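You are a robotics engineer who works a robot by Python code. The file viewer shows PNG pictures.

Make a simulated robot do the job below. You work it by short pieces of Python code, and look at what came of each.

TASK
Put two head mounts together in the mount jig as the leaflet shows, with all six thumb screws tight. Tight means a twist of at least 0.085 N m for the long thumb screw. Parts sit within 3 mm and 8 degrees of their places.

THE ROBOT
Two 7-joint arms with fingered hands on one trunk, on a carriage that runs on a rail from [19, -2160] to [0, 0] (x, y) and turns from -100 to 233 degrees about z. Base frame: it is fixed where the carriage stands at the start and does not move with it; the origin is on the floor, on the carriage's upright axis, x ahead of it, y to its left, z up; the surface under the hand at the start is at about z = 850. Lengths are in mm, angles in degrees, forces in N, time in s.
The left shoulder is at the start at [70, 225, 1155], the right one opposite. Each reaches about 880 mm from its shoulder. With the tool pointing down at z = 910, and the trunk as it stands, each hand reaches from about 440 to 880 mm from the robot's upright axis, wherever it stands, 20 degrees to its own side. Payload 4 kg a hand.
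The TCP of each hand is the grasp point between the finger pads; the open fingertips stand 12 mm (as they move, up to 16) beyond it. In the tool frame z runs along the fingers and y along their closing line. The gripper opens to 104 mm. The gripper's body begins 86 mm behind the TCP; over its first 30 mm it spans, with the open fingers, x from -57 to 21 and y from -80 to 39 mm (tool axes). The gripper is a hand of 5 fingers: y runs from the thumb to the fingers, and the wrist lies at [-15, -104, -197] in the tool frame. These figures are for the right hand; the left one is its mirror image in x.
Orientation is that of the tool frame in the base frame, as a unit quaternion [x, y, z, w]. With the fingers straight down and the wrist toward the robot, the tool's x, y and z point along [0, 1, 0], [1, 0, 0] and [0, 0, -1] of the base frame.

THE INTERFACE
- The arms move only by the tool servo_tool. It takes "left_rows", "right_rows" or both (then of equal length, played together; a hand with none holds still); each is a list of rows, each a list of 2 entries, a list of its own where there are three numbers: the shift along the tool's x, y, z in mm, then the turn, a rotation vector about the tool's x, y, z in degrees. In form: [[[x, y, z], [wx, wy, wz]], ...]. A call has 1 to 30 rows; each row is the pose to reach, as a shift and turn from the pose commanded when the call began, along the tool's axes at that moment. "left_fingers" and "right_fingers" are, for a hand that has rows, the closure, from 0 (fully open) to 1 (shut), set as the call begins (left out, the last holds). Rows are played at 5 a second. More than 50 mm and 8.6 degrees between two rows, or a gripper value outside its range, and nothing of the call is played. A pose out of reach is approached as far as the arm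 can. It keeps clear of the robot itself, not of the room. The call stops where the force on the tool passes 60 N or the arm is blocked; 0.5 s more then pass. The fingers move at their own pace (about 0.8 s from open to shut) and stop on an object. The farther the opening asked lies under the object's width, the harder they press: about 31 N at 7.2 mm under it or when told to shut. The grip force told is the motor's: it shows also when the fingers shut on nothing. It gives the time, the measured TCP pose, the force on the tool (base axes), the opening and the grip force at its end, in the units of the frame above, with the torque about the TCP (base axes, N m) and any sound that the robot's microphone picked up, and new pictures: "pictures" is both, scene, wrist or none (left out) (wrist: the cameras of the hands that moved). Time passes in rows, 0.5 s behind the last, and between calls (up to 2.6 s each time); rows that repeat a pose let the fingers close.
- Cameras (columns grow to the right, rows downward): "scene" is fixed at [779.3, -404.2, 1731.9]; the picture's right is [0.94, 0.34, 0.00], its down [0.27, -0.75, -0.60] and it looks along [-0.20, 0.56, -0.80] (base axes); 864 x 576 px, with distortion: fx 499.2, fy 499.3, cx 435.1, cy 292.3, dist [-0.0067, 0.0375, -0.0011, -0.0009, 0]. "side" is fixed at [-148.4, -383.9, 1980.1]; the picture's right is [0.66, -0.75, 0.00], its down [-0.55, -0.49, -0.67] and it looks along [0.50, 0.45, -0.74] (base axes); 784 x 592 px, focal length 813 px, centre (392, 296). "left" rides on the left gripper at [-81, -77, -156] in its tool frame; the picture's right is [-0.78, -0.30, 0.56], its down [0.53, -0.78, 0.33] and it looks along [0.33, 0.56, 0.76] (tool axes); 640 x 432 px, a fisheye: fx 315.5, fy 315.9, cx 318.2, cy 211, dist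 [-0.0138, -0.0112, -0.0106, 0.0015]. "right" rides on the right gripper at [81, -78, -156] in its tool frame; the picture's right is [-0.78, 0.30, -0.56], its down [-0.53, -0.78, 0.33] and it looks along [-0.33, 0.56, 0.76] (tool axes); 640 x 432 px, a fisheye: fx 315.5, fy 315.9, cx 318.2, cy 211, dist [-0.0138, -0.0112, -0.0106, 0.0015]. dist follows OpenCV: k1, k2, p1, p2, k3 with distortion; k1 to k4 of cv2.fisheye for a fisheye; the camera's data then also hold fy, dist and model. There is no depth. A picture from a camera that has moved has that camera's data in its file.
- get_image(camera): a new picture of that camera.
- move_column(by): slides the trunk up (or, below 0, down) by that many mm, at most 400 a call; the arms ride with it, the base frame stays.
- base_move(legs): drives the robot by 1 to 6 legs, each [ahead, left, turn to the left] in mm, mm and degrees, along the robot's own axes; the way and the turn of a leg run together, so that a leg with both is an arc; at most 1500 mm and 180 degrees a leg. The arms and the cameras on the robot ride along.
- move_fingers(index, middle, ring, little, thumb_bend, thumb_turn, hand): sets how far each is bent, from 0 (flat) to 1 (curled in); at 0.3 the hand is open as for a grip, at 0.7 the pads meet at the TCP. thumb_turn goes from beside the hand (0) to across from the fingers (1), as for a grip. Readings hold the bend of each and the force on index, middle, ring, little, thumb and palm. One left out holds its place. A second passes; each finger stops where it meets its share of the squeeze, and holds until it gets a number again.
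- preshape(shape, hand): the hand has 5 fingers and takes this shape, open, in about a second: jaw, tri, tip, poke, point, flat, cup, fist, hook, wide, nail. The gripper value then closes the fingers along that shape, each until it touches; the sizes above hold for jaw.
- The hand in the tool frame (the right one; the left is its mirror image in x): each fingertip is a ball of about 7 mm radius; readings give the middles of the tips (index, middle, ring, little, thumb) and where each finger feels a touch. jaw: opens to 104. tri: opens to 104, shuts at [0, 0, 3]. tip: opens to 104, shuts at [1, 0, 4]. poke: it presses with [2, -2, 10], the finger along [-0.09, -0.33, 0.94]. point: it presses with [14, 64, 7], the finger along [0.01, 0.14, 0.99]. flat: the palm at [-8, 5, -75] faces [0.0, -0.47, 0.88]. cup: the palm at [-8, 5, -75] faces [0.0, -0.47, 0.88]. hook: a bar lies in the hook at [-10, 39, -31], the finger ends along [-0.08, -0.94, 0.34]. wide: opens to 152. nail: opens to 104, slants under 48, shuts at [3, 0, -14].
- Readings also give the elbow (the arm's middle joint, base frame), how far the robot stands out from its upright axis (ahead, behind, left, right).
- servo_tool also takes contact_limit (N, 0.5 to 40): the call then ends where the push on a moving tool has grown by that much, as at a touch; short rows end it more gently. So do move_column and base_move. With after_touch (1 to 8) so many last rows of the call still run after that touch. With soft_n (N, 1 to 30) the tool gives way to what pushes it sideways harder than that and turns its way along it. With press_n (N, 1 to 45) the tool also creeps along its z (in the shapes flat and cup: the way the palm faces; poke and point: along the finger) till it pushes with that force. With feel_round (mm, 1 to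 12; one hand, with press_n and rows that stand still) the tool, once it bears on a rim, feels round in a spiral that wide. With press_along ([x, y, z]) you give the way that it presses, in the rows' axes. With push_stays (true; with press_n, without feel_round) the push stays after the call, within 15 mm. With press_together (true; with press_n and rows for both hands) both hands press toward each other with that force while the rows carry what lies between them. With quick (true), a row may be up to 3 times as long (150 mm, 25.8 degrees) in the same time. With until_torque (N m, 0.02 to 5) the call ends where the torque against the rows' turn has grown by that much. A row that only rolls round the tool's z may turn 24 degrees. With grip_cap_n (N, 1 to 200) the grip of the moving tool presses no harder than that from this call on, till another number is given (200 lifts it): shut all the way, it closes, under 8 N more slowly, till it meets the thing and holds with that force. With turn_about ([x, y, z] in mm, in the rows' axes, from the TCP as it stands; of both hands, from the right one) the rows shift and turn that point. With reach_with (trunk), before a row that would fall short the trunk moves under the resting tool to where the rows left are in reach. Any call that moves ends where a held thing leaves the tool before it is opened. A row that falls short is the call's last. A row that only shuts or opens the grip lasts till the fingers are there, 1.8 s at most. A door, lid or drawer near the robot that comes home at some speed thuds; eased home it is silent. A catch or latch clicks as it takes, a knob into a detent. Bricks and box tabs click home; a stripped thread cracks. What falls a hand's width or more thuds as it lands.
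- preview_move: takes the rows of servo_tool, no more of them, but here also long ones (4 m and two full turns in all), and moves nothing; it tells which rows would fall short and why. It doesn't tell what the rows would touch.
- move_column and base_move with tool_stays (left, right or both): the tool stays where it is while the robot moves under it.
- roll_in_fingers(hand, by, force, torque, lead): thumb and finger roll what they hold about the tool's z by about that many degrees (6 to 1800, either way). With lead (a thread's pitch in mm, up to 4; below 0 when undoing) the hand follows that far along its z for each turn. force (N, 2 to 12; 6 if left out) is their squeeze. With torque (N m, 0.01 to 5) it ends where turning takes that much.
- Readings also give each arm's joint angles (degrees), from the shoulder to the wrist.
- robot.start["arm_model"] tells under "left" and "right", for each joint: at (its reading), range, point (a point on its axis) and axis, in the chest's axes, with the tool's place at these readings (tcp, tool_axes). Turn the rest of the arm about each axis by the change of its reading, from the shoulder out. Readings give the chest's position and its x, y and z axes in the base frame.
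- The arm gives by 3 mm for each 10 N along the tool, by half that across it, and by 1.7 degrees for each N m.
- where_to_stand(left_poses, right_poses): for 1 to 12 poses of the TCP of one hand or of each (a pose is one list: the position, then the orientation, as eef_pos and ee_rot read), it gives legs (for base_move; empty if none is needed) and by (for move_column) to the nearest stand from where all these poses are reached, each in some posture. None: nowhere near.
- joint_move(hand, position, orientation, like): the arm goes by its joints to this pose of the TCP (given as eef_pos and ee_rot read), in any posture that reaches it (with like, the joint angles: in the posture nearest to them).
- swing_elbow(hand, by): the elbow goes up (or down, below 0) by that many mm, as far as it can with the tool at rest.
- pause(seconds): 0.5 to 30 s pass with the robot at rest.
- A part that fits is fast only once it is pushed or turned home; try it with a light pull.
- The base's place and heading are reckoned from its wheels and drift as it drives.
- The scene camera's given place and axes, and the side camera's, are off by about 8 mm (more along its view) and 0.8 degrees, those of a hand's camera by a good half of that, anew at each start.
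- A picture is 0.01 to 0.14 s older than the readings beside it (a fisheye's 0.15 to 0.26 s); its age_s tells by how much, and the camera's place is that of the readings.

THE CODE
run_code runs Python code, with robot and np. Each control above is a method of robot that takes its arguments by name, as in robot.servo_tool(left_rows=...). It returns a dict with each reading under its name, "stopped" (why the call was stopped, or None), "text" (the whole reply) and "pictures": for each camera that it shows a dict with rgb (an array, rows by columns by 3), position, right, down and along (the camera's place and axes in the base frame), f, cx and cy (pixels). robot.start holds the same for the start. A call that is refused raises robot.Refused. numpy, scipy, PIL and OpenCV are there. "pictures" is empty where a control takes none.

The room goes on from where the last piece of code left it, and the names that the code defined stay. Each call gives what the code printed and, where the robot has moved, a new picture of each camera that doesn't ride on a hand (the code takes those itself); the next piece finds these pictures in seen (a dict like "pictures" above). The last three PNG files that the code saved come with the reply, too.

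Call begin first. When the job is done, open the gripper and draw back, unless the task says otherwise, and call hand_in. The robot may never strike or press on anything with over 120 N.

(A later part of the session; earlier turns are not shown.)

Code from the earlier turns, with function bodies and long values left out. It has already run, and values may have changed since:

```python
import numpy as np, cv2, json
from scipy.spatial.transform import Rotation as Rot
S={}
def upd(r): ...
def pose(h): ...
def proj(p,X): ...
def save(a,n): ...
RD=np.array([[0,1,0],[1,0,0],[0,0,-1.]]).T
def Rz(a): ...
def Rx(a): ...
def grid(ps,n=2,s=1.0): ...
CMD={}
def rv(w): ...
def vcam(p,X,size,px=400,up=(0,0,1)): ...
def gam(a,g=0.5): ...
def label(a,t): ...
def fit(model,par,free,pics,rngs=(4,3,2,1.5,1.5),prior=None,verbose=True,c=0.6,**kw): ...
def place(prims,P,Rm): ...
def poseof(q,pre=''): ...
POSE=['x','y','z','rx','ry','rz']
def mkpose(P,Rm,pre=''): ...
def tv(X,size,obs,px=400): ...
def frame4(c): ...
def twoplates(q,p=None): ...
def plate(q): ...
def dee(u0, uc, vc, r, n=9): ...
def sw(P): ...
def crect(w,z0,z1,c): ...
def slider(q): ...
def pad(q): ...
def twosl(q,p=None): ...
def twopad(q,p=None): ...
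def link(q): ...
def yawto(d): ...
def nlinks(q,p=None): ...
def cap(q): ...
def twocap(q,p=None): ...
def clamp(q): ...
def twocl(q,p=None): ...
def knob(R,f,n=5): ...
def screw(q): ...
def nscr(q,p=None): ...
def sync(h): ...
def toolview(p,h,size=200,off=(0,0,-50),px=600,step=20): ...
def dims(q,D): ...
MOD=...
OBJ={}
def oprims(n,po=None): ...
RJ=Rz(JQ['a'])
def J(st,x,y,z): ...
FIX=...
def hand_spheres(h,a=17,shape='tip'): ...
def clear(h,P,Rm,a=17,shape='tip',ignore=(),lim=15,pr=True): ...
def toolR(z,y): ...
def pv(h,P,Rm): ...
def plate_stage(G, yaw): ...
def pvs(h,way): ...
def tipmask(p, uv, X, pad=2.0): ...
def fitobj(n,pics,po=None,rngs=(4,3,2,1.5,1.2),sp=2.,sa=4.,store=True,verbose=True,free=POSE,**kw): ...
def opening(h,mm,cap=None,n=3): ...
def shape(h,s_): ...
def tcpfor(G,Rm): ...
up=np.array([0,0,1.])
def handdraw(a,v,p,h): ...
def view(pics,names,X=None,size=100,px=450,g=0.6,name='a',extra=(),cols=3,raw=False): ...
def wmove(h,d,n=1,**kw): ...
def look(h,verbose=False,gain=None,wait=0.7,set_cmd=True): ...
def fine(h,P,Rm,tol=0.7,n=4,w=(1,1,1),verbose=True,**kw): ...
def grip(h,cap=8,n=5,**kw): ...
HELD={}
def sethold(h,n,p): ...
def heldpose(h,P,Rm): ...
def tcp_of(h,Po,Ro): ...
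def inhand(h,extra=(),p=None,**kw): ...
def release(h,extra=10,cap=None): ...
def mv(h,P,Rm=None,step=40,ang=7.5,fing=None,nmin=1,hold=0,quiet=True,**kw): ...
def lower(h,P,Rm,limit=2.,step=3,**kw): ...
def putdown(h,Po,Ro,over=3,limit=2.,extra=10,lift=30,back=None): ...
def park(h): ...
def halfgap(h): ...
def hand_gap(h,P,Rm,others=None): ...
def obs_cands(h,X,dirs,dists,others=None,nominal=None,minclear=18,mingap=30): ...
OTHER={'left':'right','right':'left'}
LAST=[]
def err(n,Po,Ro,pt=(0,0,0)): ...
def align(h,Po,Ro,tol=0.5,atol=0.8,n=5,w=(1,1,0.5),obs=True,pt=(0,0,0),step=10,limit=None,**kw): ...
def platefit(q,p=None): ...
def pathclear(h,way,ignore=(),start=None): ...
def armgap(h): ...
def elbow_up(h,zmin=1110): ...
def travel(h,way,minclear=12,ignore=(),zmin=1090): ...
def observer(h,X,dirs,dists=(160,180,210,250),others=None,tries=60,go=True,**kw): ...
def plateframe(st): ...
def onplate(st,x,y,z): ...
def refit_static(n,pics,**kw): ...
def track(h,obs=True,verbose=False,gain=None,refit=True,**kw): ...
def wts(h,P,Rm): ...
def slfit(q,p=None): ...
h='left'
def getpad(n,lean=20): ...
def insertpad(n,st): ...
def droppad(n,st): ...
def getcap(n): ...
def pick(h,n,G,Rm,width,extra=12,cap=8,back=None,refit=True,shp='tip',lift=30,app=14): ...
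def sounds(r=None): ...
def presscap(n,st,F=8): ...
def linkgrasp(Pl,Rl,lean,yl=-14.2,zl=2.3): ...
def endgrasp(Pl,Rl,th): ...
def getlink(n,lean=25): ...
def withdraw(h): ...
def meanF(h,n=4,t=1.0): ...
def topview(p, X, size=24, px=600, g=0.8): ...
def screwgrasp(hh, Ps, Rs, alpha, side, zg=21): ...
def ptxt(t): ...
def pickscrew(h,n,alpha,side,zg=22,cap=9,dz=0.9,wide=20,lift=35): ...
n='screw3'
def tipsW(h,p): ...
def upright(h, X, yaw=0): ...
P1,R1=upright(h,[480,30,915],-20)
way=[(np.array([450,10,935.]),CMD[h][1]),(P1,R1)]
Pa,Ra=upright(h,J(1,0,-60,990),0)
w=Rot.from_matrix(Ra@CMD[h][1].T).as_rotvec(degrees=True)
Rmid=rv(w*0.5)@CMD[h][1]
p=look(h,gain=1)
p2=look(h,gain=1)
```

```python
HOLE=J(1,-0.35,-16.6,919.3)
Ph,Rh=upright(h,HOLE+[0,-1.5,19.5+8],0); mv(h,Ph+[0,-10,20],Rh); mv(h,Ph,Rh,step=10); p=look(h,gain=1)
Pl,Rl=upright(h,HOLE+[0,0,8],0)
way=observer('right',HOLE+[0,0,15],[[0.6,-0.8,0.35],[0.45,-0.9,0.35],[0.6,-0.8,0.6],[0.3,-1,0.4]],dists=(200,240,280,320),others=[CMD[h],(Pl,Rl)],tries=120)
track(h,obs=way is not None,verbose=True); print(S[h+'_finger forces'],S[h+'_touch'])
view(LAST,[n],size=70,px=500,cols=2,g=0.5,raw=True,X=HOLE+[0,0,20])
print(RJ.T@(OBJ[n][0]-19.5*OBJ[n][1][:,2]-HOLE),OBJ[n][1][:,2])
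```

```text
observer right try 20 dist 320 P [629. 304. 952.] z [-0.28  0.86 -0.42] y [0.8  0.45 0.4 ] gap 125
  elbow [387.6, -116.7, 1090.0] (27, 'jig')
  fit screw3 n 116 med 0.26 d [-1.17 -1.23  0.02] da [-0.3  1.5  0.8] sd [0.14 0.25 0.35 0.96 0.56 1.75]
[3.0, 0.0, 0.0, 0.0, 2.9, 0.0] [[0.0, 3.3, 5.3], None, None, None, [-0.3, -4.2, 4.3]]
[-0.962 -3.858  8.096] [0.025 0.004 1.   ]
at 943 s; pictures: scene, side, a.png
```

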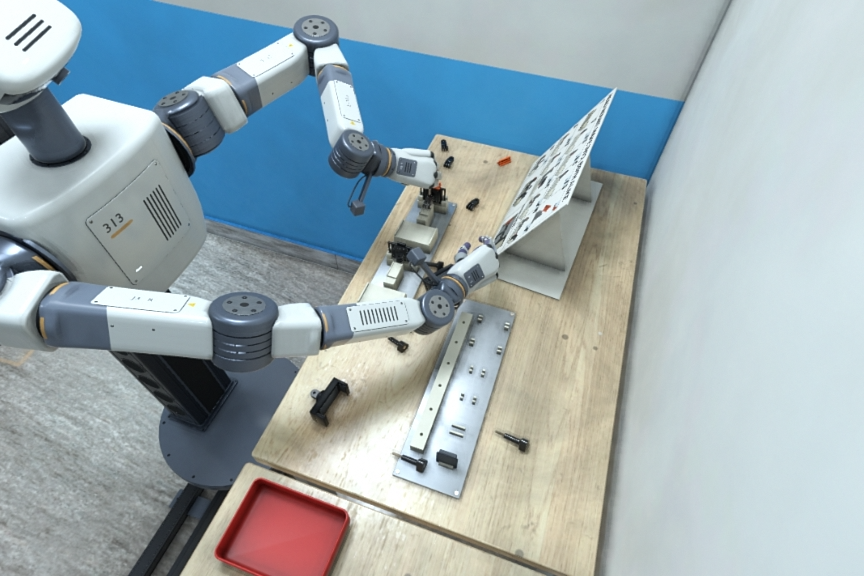

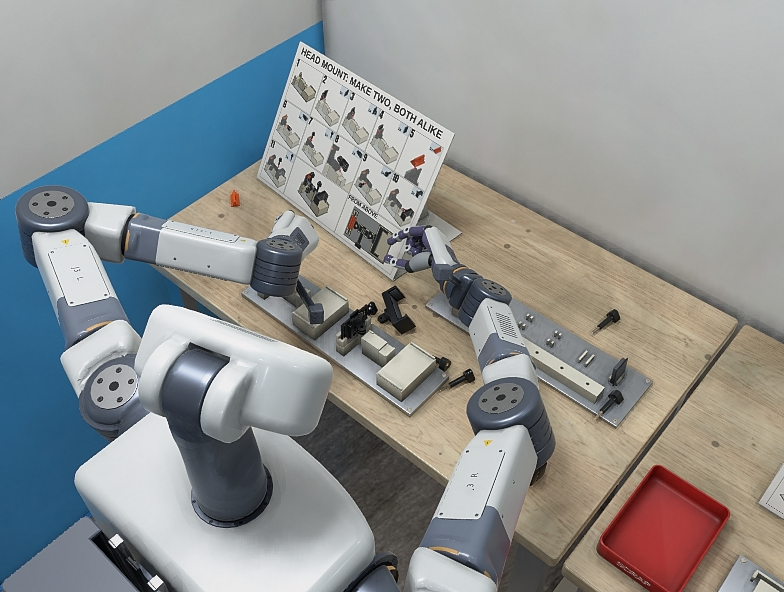

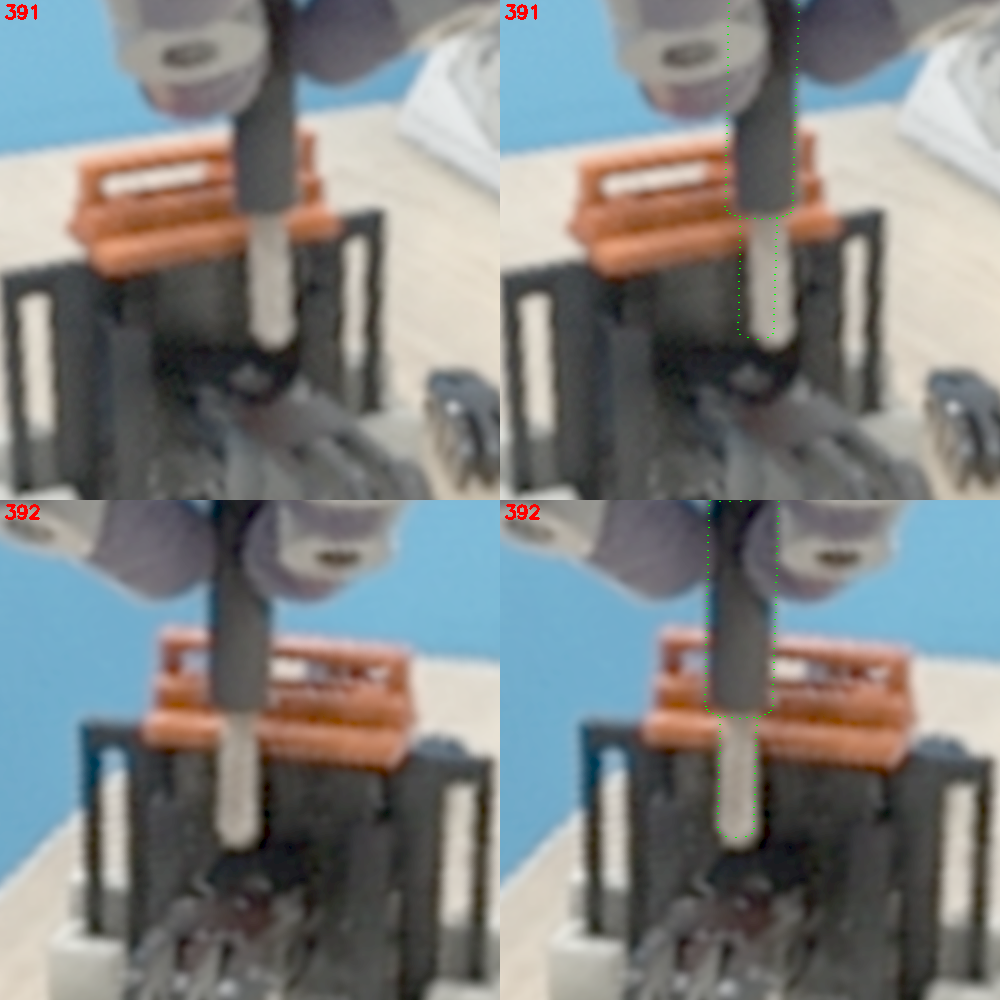

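```python
from scipy.ndimage import map_coordinates, gaussian_filter
def samp(p,W):
    q=proj(p,W.reshape(-1,3)); im=np.sqrt(p['rgb'].astype(np.float32)/255)
    return np.stack([map_coordinates(im[...,c],[q[:,1],q[:,0]],order=3,mode='nearest') for c in range(3)],-1).reshape(W.shape[:-1]+(3,))
def screwplane(p,Ps,a,zr=((-17,-2,2.55),(1,10,4.65)),rng=3.5,sl=5):
    v=Ps-p['position']; v/=np.linalg.norm(v); u=np.cross(a,v); u/=np.linalg.norm(u); us=np.arange(-12,12.01,0.1); secs=[]
    for z0,z1,r in zr:
        zs=np.arange(z0,z1+.1,1.); W=Ps+zs[:,None,None]*a+us[None,:,None]*u; I=samp(p,W); g=np.linalg.norm(np.gradient(I,0.1,axis=1),axis=2); g=np.sqrt(g)
        secs+=[(z,r,gi) for z,gi in zip(zs,g)]
    offs=np.arange(-rng,rng+.01,0.05); best=None
    for s_ in np.radians(np.arange(-sl,sl+.01,0.25)):
        sc=sum(np.interp(offs+z*s_-r,us,g)+np.interp(offs+z*s_+r,us,g) for z,r,g in secs); k=np.argmax(sc)
        if best is None or sc[k]>best[0]: best=(sc[k],offs[k],s_)
    A=Ps+best[1]*u; d=a+best[2]*u; N=np.cross(d,A-p['position']); N/=np.linalg.norm(N)
    return N,A,best[1],np.degrees(best[2])
def screwz(p,Ps,a):
    # shoulder edge along the axis (dark sleeve -> bright thread)
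    zs=np.arange(-5,5.01,0.1); v=p['position']-Ps; v-=a*(a@v); v/=np.linalg.norm(v); u=np.cross(a,v)
    W=Ps+zs[:,None,None]*a+np.array([-1,0,1.])[None,:,None]*u+4.6*v; I=samp(p,W).mean((1,2)); return zs[np.argmin(np.gradient(I))]
def fitscrew(n,pics,verbose=True,**kw):
    Ps,Rs=OBJ[n]; a=Rs[:,2]; e1=Rs[:,0]; e2=Rs[:,1]; pl=[screwplane(p,Ps,a,**kw) for p in pics]; E=np.stack([e1,e2],1)
    A=np.array([N@E for N,*_ in pl]); reg=0.06*np.eye(2)
    d=np.linalg.lstsq(np.vstack([A,reg]),np.r_[[N@(X-Ps) for N,X,*_ in pl],0,0],rcond=None)[0]
    s_=np.linalg.lstsq(np.vstack([A,reg*3]),np.r_[[-N@a for N,X,*_ in pl],0,0],rcond=None)[0]
    a2=a+E@s_; a2/=np.linalg.norm(a2); P2=Ps+E@d; dz=[screwz(p,P2,a2) for p in pics]; P2=P2+a2*np.clip(np.median(dz),-2,2)
    w=np.cross(a,a2); OBJ[n]=(P2,rv(np.degrees(w))@Rs)
    if verbose: print('  screwfit',[(round(x[2],2),round(x[3],1)) for x in pl],'dz',np.round(dz,1),'d',np.round(P2-Ps,2),'axis',np.round(RJ.T@a2,3))
TL=19.8
fitscrew(n,LAST); fitscrew(n,LAST); sethold(h,n,LAST[0])
view(LAST,[n],size=60,px=500,cols=2,g=0.5,raw=False,X=HOLE+[0,0,15])
print(RJ.T@(OBJ[n][0]-TL*OBJ[n][1][:,2]-HOLE),OBJ[n][1][:,2],HELD)
```

```text
screwfit [(np.float64(-1.3), np.float64(3.2)), (np.float64(-0.0), np.float64(0.8))] dz [1. 1.] d [ 0.56 -1.75  0.99] axis [-0.007  0.06   0.998]
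  screwfit [(np.float64(-0.0), np.float64(0.2)), (np.float64(-0.0), np.float64(-0.2))] dz [-0.1 -0.1] d [ 0.   -0.01 -0.1 ] axis [-0.006  0.07   0.997]
[ 0.193 -6.949  8.731] [-0.007  0.07   0.997] {'left': ('screw3', array([-16.432,  -2.502,  19.117]), array([[-0.624, -0.061,  0.779],
       [-0.018,  0.998,  0.063],
       [-0.781,  0.025, -0.624]]))}
at 943 s; pictures: a.png
```

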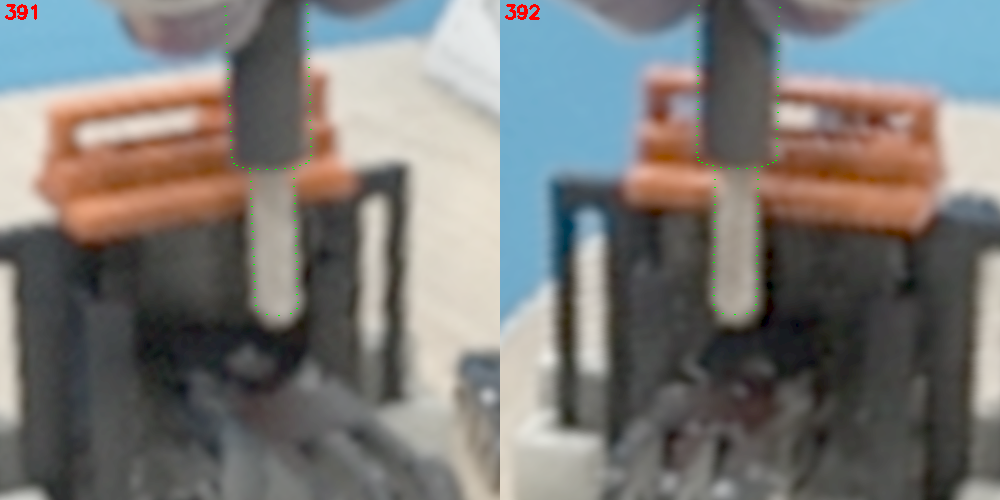

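```python
def trackscrew(h,obs=True,gain=None,**kw):
    p=look(h,gain=gain); ex=[look(OTHER[h],wait=0.5)] if obs else []; n=HELD[h][0]
    OBJ[n]=heldpose(h,p['Pt'],p['Rt']); LAST[:]=[p]+ex; fitscrew(n,LAST,**kw); sethold(h,n,p); return p
def tiperr(n,H): return np.round(RJ.T@(OBJ[n][0]-TL*OBJ[n][1][:,2]-H),2)
def viewhole(pics,H,n,size=30,px=450,g=0.45,a=up,name='a'):
    ims=[]
    for p in pics:
        v=vcam(p,H+3*a,size,px); im=gam(v['rgb'],g).copy(); ims.append(label(im.copy(),p['id']))
        e1=np.cross(a,[0,1,0]); e1/=np.linalg.norm(e1); e2=np.cross(a,e1); t=np.linspace(0,2*np.pi,24)[:,None]
        for q in proj(v,H+3.0*(np.cos(t)*e1+np.sin(t)*e2)): cv2.circle(im,(int(q[0]),int(q[1])),1,(255,0,0),-1)
        for q in proj(v,H+7.4*(np.cos(t)*e1+np.sin(t)*e2)): cv2.circle(im,(int(q[0]),int(q[1])),1,(255,255,0),-1)
        Ps,Rs=OBJ[n]
        for q in proj(v,Ps-np.linspace(0,TL,20)[:,None]*Rs[:,2]): cv2.circle(im,(int(q[0]),int(q[1])),1,(0,255,0),-1)
        ims.append(im)
    save(grid(ims,2),name)
for i in range(3):
    Ph,Rh=upright(h,HOLE+[0,0,TL+4],0); mv(h,Ph,Rh,step=4,nmin=2); trackscrew(h,rng=2,sl=3); e=tiperr(n,HOLE); print(e,S[h+'_finger forces'])
    if np.abs(e[:2]).max()<0.45 and np.abs(OBJ[n][1][:2,2]).max()<0.025: break
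viewhole(LAST,HOLE,n)
```

```text
screwfit [(np.float64(-0.2), np.float64(-2.2)), (np.float64(-0.2), np.float64(-0.5))] dz [0.2 0.3] d [ 0.22 -0.03  0.25] axis [ 0.018 -0.036  0.999]
[0.28 0.25 4.08] [3.0, 0.0, 0.0, 0.1, 2.9, 0.0]
  screwfit [(np.float64(-0.6), np.float64(2.0)), (np.float64(-0.9), np.float64(0.8))] dz [-0.7 -0. ] d [ 0.84  0.33 -0.35] axis [-0.019  0.033  0.999]
[ 1.85 -0.9   3.31] [2.7, 0.0, 0.0, 0.0, 2.7, 0.0]
  screwfit [(np.float64(0.0), np.float64(-0.2)), (np.float64(0.1), np.float64(0.2))] dz [-0.1 -0.1] d [-0.06 -0.13 -0.1 ] axis [ 0.001 -0.013  1.   ]
[0.66 0.45 4.02] [2.6, 0.0, 0.1, 0.0, 2.6, 0.0]
at 949 s; pictures: scene, side, a.png
```

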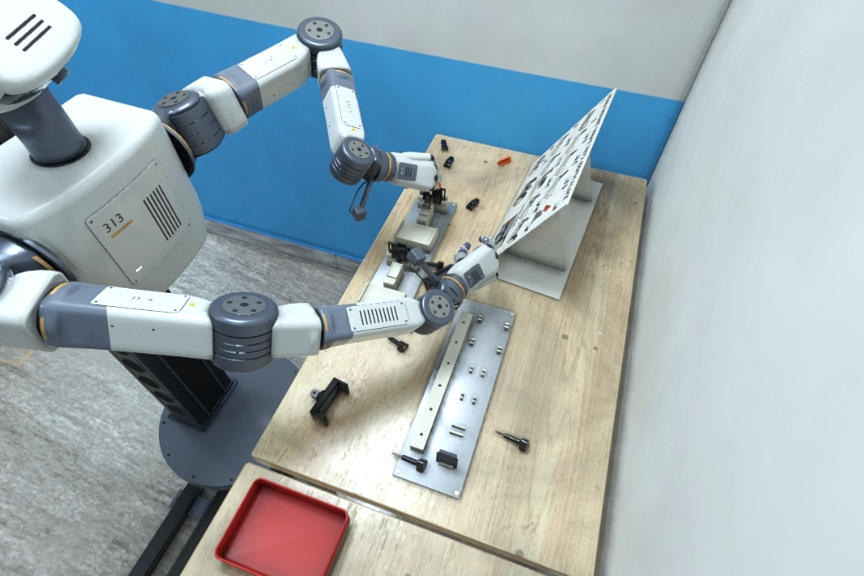

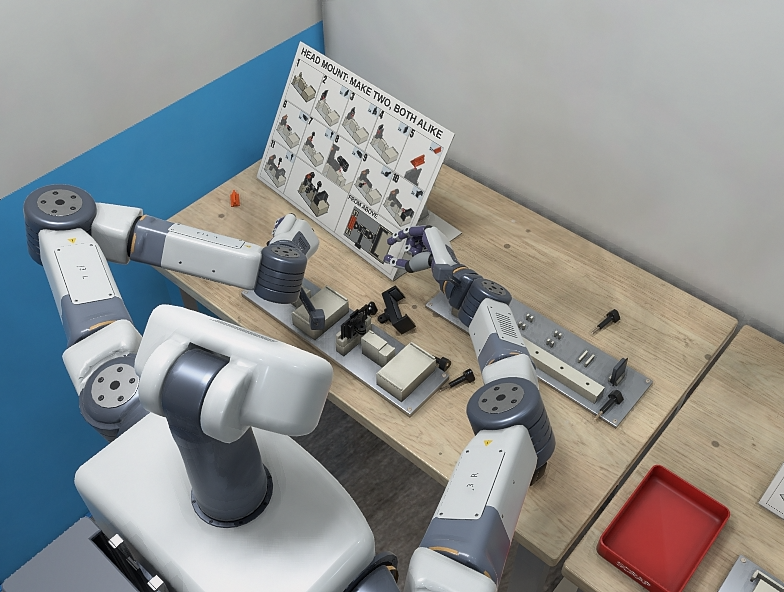

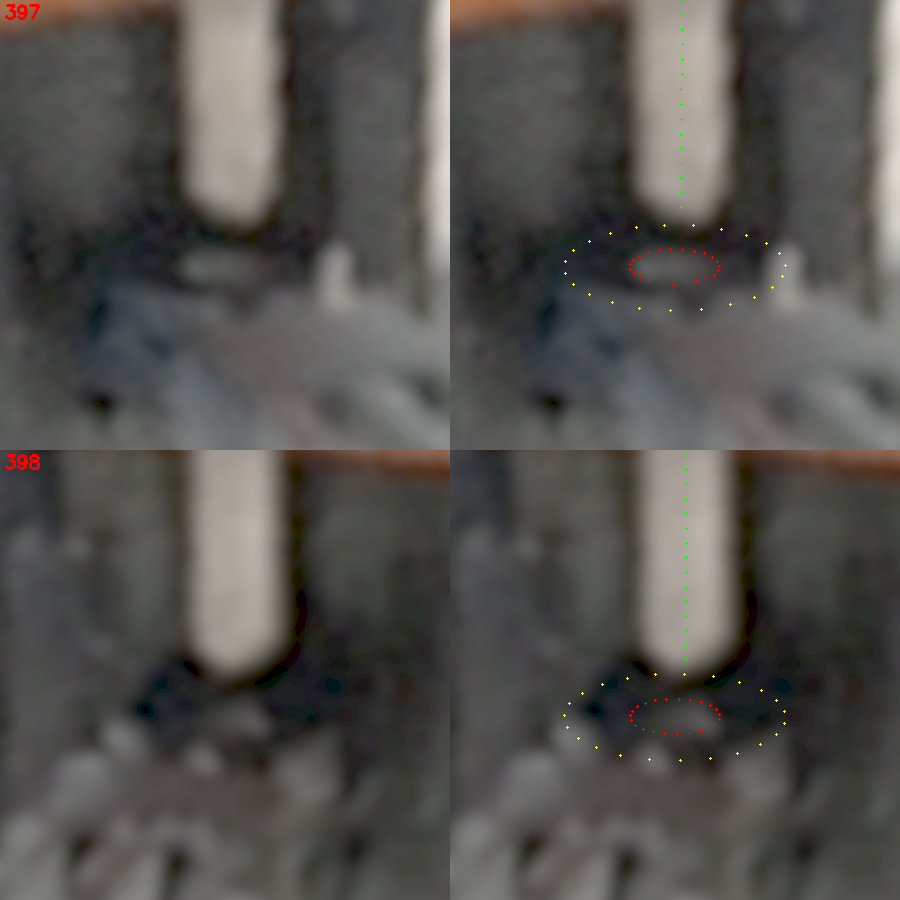

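```python
Ph,Rh=upright(h,HOLE+[0,0,TL+1.0],0); r=mv(h,Ph,Rh,step=1.5,nmin=2); p=look(h); OBJ[n]=heldpose(h,p['Pt'],p['Rt']); print(tiperr(n,HOLE))
Ph,Rh=upright(h,HOLE+[0,0,TL-5],0); r=mv(h,Ph,Rh,step=1.0,contact_limit=2); p=look(h,gain=1 if r['stopped'] else None); OBJ[n]=heldpose(h,p['Pt'],p['Rt']); print(tiperr(n,HOLE),S[h+'_wrist_force'],S[h+'_finger forces'])
LAST[:]=[p,look('right')]; viewhole(LAST,HOLE,n,size=50)
```

```text
[0.06 0.39 0.54]
[ 0.86 -0.43 -4.98] [-0.1, -0.5, -0.2] [2.8, 0.0, 0.0, 0.0, 2.7, 0.0]
at 954 s; pictures: scene, side, a.png
```

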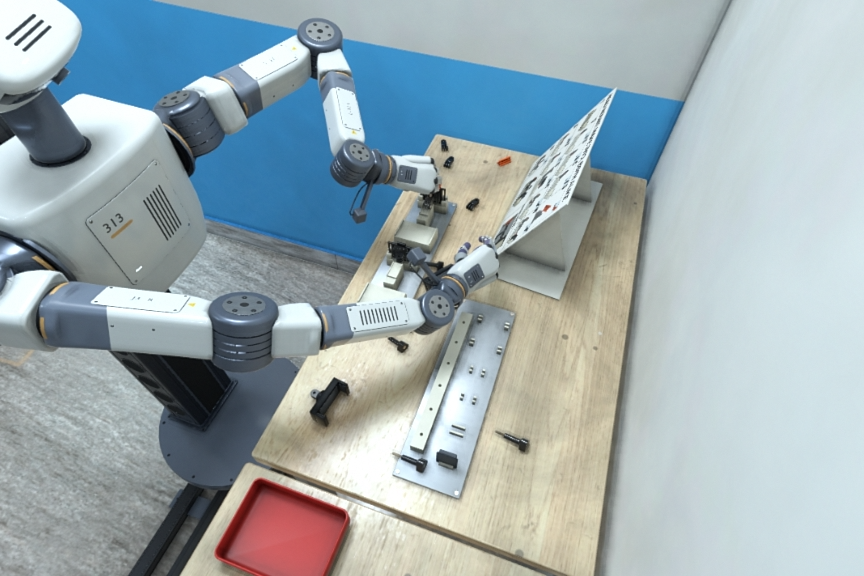

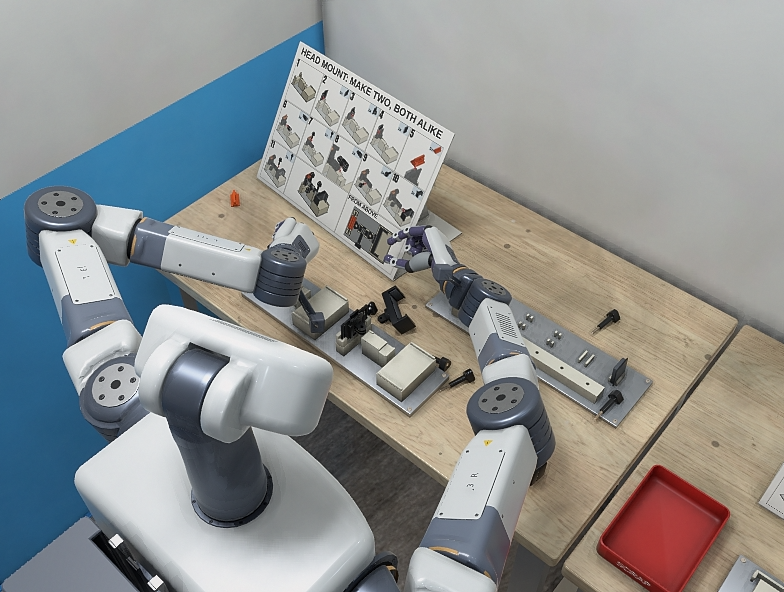

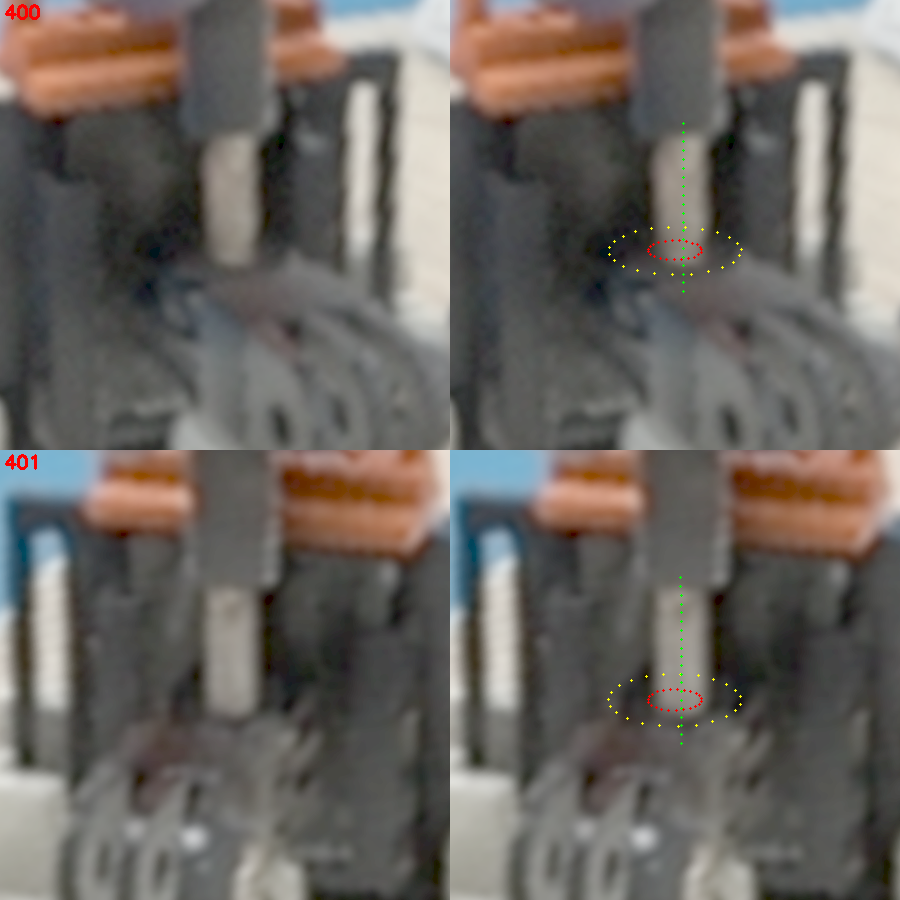

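```python
Ph,Rh=upright(h,HOLE+[-0.2,0,TL-12],0); r=mv(h,Ph,Rh,step=1.0,contact_limit=2); p=look(h,gain=1 if r['stopped'] else None); OBJ[n]=heldpose(h,p['Pt'],p['Rt']); print(tiperr(n,HOLE),S[h+'_wrist_force'],S[h+'_finger forces'])
if tiperr(n,HOLE)[2]<-9:
    opening(h,12,n=3); opening(h,34,n=3); HELD.pop(h); print(sounds())
    P,Rm=CMD[h]; mv(h,P+[0,-30,6],Rm,step=5,contact_limit=3); p=look(h,gain=1)
LAST[:]=[p,look('right')]; OBJ[n]=(HOLE+[0,0,5],OBJ[n][1]); view(LAST,[n],size=80,px=500,cols=2,g=0.5,raw=True,X=HOLE+[0,0,18])
```

```text
[ -0.11   0.23 -11.8 ] [0.0, -0.5, 0.6] [2.8, 0.0, 0.0, 0.0, 2.7, 0.1]
[]
at 963 s; pictures: scene, side, a.png
```

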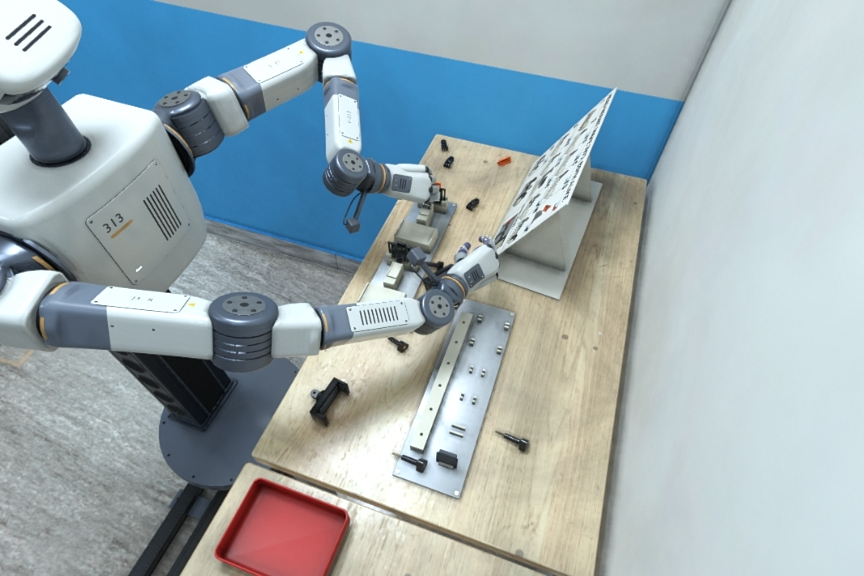

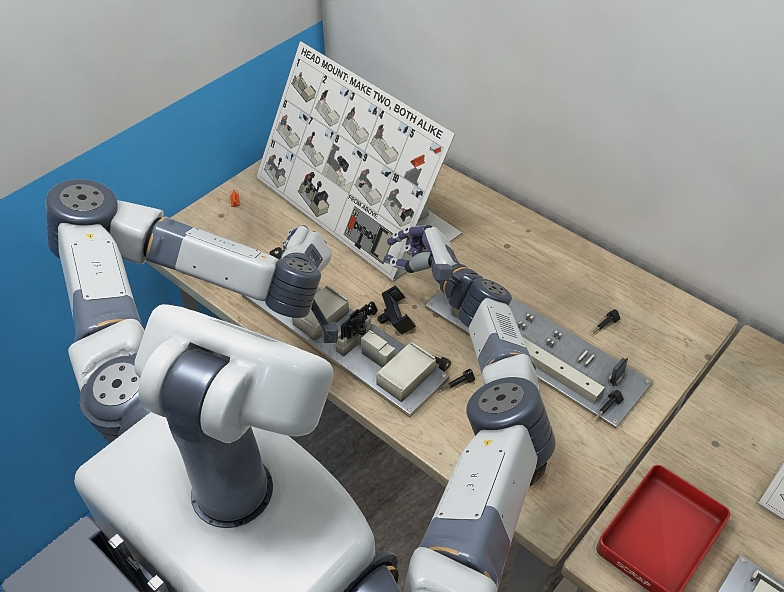

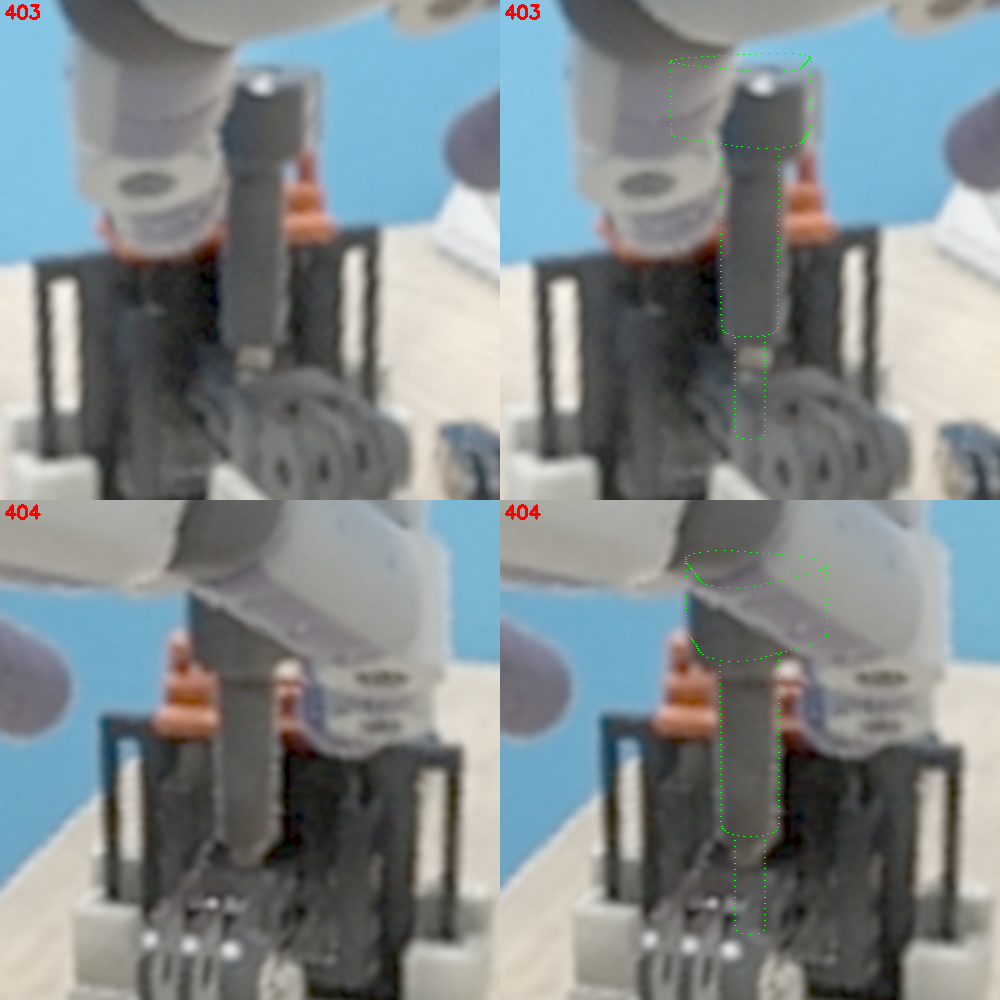

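```python
OBJ[n]=(HOLE+[0,0,3.3],OBJ[n][1])
P,Rm=CMD[h]; mv(h,P+[0,-10,50],Rm); Rv=RJ@RD; opening(h,38)
travel(h,[(HOLE+[0,-10,100],Rv)]); p1=look(h,gain=1); fine(h,HOLE+[0,0,70],Rv,tol=1,n=2); p2=look(h); p3=look('right')
fitobj(n,[p1,p2,p3],sp=1,sa=3,occ=FIX['jig']+oprims('sliderB')+oprims('link0')); print(tiperr(n,HOLE),RJ.T@(OBJ[n][0]+37.5*OBJ[n][1][:,2]-HOLE),OBJ[n][1])
view([p1,p2,p3],[n],size=70,px=400,cols=2,g=0.5,raw=True,X=HOLE+[0,0,22])
```

```text
at [ 481.  433. 1019.] elbow [84.2, 563.3, 1157.0] clear (34.5, 'screw3', 'thumbtip') arm (178, 'screw3')
  fine 1 e [ 0.05 -0.3   0.59] ea [0.04 0.07 0.05] nm 531
  fit screw3 n 303 med 0.29 d [ 0.09 -0.34  0.04] da [ 3.3 -0.6 -6.4] sd [0.18 0.21 0.17 0.49 0.45 1.02]
[  0.79   1.47 -16.3 ] [-0.174 -1.8   40.895] [[-0.122  0.992 -0.016]
 [-0.991 -0.123 -0.057]
 [-0.059  0.009  0.998]]
at 970 s; pictures: scene, side, a.png
```

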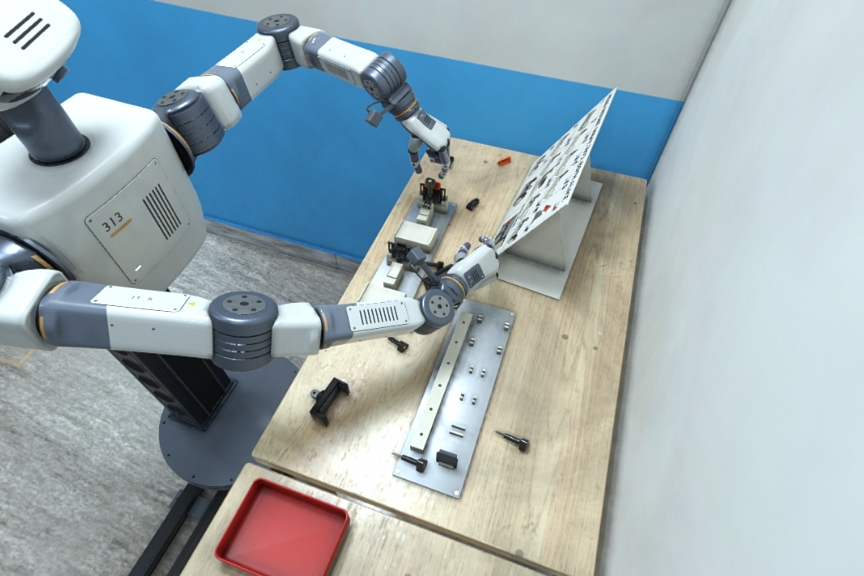

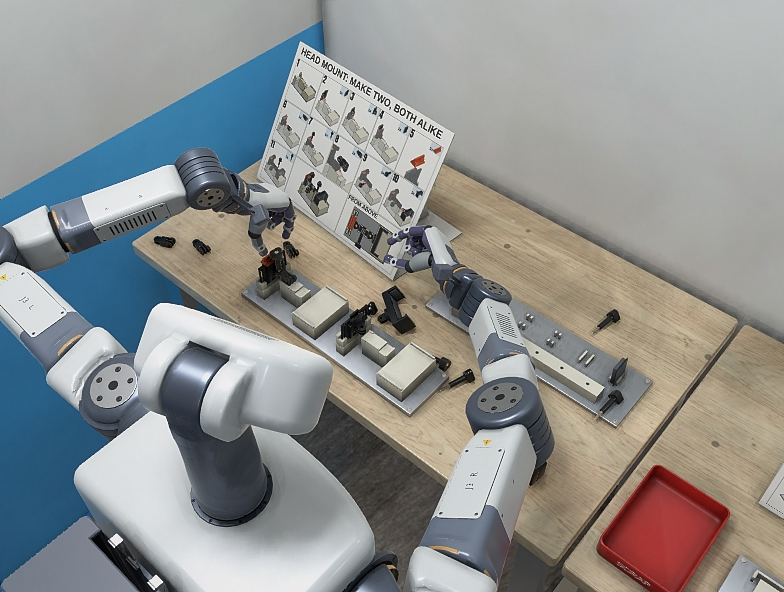

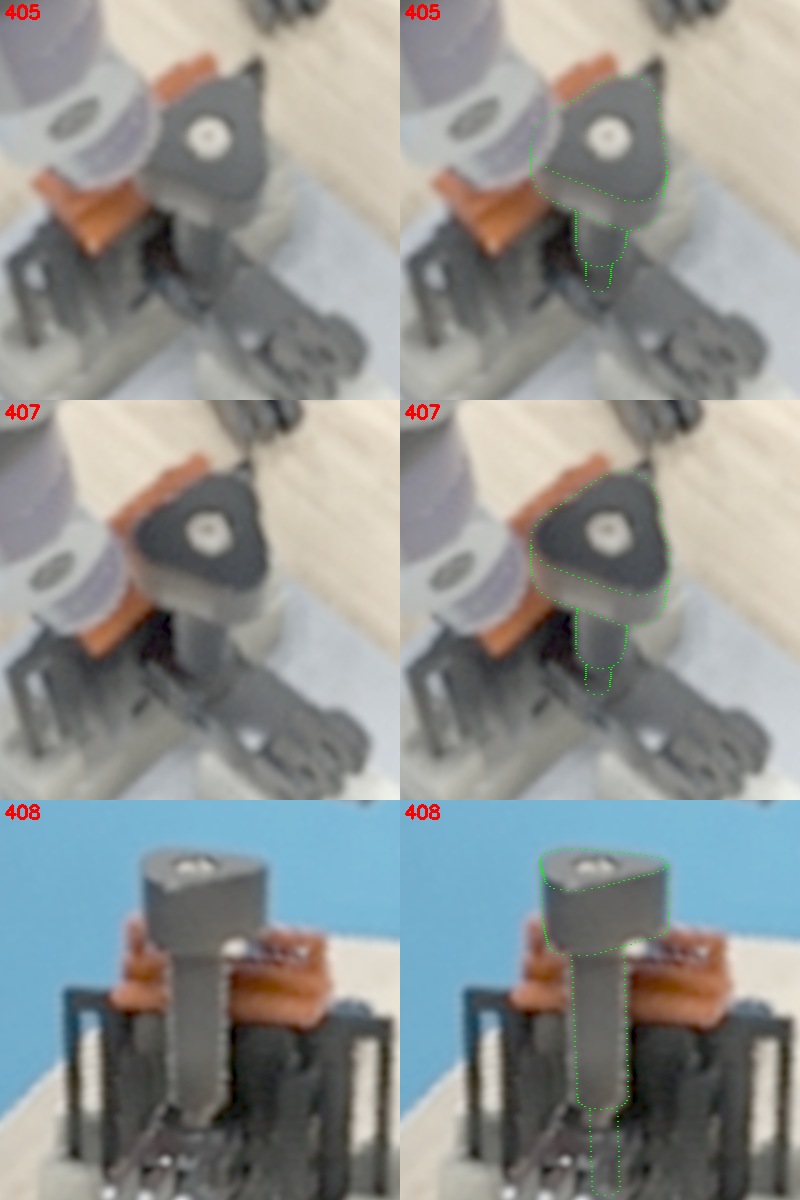

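```python
K=HOLE+[-0.1,-0.6,41.5]; Pg=tcpfor(K,Rv); opening(h,32)
fine(h,Pg+8*up,Rv,tol=0.8,n=2,step=10); p=fine(h,Pg,Rv,tol=0.7,n=3,step=3,contact_limit=3)
R0s=OBJ[n][1].copy()
r=upd(robot.roll_in_fingers(hand=h,by=120,force=4,torque=0.05,lead=0.8)); print(r['text'])
p=look(h,gain=1); p3=look('right'); print(p['Pt']-Pg)
view([p,p3],[n],size=70,px=500,cols=2,g=0.5,raw=True,X=HOLE+[0,0,26])
```

```text
fine 2 e [ 0.15  0.19 -0.6 ] ea [-0.39 -0.08  0.06] nm 532
  fine 2 e [ 0.02 -0.06  0.03] ea [0.09 0.06 0.04] nm 528
time: 989.2
left_eef_pos: [478.9, 441.0, 963.9]
left_ee_rot: [0.703, 0.711, 0.001, -0.001]
left_wrist_force: [-0.7, 0.5, 0.5]
left_mean force: [-0.13, -0.01, 0.22]
left_wrist_torque: [-0.02, -0.02, 0.0]
left_opening: 26.1
left_grip_force: 0.0
left_shape: tip
left_bend: [0.58, 0.93, 0.95, 0.96, 0.6, 1.0]
left_finger forces: [0.0, 0.1, 0.0, 0.0, 0.0, 0.0]
left_fingertips: [[-1.7, 22.8, 4.2], [8.4, -2.2, -46.8], [25.4, -5.6, -54.7], [35.9, -6.6, -62.2], [-1.0, -20.9, 2.9]]
left_joint angles: [101.0, 92.6, -99.4, 116.3, 73.2, -58.3, 28.9]
left_elbow: [76.4, 562.4, 1153.8]
right_eef_pos: [631.4, 304.0, 947.5]
right_ee_rot: [0.332, 0.777, 0.403, -0.352]
right_wrist_force: [0.4, -0.6, 1.6]
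right_mean force: [0.21, -0.04, 0.06]
right_wrist_torque: [-0.01, -0.02, 0.01]
right_opening: 17.9
right_grip_force: 0.1
right_shape: tip
right_bend: [0.62, 0.93, 0.95, 0.96, 0.63, 1.0]
right_finger forces: [0.0, 0.0, 0.0, 0.0, 0.0, 0.1]
right_fingertips: [[0.7, 16.6, 4.6], [-8.2, -3.7, -47.5], [-25.3, -6.8, -56.7], [-35.8, -8.5, -62.4], [-0.5, -17.8, 2.6]]
right_joint angles: [80.2, -15.8, -119.3, 30.6, -137.5, -32.6, -66.2]
right_elbow: [388.0, -114.3, 1089.1]
trunk travel left (down, up): [-651.0, 289.0]
robot x, y, heading: [-0.7, -0.2, -0.2]
stands out: [706.0, 228.0, 629.0, 2381.0]
chest position: [-0.6, 0.5, 1154.6]
chest axes: [[1.0, 0.0, 0.0], [0.0, 1.0, 0.0], [0.0, 0.0, 1.0]]
fingers rolled: 118.0
strokes: 5
[-0.091 -0.188 -0.389]
at 991 s; pictures: scene, side, a.png
```

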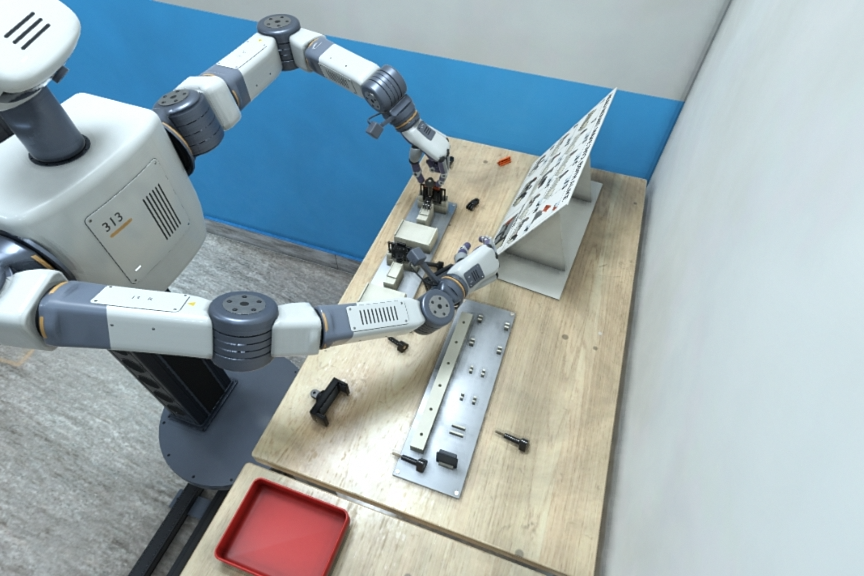

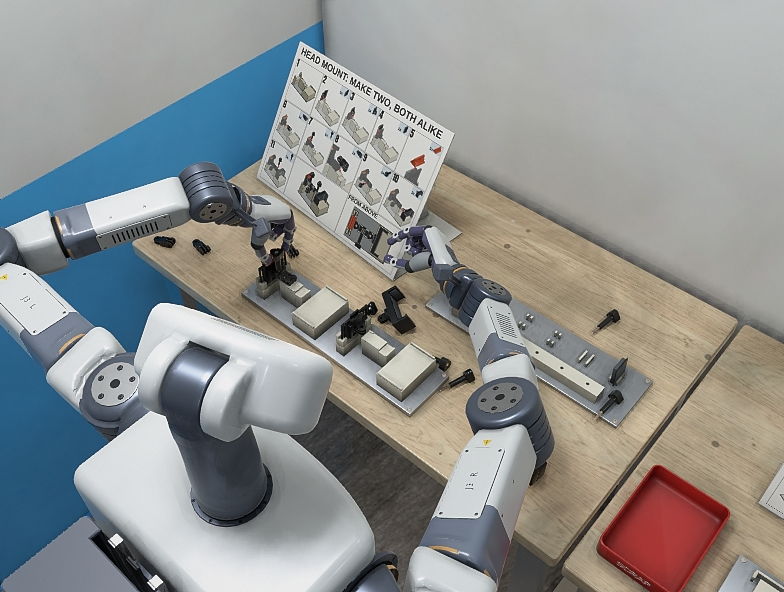

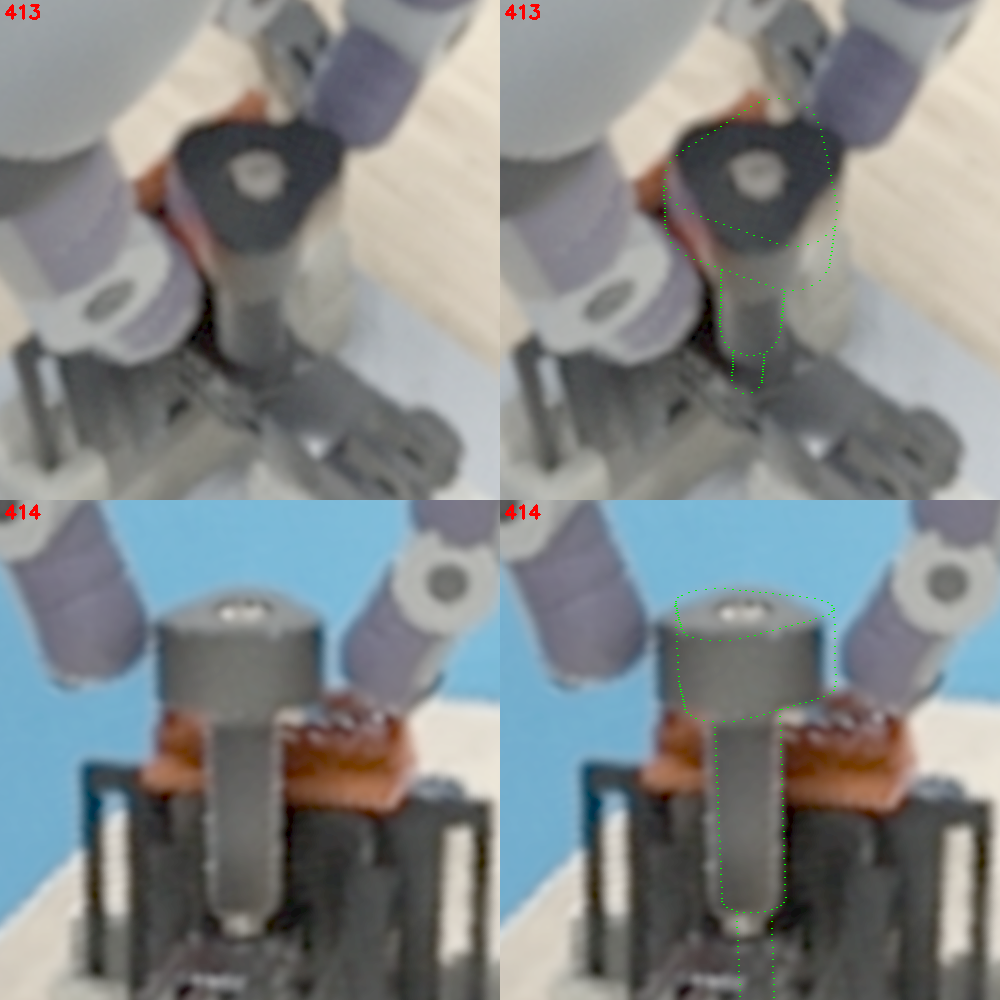

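```python
def knobfit(n,pics,H,a=up,zs=np.arange(-1,5.1,1.)):
    best=None; P0,R0_=OBJ[n]; e1=np.cross([0,1,0],a); e1/=np.linalg.norm(e1); B=np.stack([e1,np.cross(a,e1),a],1); z0=(P0-H)@a
    for ang in range(0,120,20):
        L=MOD['screw'](); c=np.array([0,0,30.]); Lc=[V-c for V in L[1:]] if False else [V-c for V in L]
        Rm=B@Rz(ang); P=H+a*z0
        def m(q,p=None): return place(Lc,*poseof(q))
        q=fit(m,mkpose(P+Rm@c,Rm),POSE,pics,rngs=(3,2,1.5,1.2),prior=dict(x=.7,y=.7,z=.7 if abs(a[2])<.5 else 2,rx=1 if abs(a[2])>.5 else 15,ry=1,rz=15 if abs(a[2])>.5 else 1),verbose=False,sil=True,maskf=tipmask,ds=0.8,dark=140,occ=FIX['jig']+sum([oprims(k) for k in OBJ if k[:4] in('link','slid','clam')],[]))
        sc=q['_n']/(q['_med']+0.25)
        if best is None or sc>best[0]: best=(sc,q,c)
    Pc,R2=poseof(best[1]); OBJ[n]=(Pc-R2@best[2],R2); x=B.T@R2[:,0]
    print('  knob: gap %.2f'%((OBJ[n][0]-H)@a),'angle %.0f'%(np.degrees(np.arctan2(x[1],x[0]))%120),'off',np.round(RJ.T@(OBJ[n][0]+37.5*R2[:,2]-H),1),'n',best[1]['_n'],'med %.2f'%best[1]['_med'])
def roll(h,by,force=5,torque=0.06,lead=0.8):
    r=upd(robot.roll_in_fingers(hand=h,by=by,force=force,torque=torque,lead=lead)); L=r['text'].split('\n')
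    k=[i for i,l in enumerate(L) if l.startswith('chest axes')][0]; print('  roll',L[k+1:],r['stopped'],'t',r['time'],'F',S[h+'_wrist_force'],'T',S[h+'_wrist_torque'],'open',S[h+'_opening'],sounds(r)); CMD[h]=pose(h); return r
knobfit(n,[p,p3],HOLE)
r=roll(h,700); p=look(h,gain=1); p3=look('right'); print(p['Pt']-Pg); knobfit(n,[p,p3],HOLE)
view([p,p3],[n],size=70,px=500,cols=2,g=0.5,raw=True,X=HOLE+[0,0,26])
```

```text
knob: gap 3.21 angle 99 off [-0.5 -1.4 40.7] n 206 med 0.27
  roll ['fingers rolled: 699.0', 'strokes: 19'] None t 1030.9 F [0.3, -0.2, 0.1] T [-0.01, -0.01, 0.03] open 27.9 []
[-0.309 -0.27  -1.954]
  knob: gap 1.06 angle 56 off [ 0.3 -0.9 38.5] n 190 med 0.32
at 1032 s; pictures: scene, side, a.png
```

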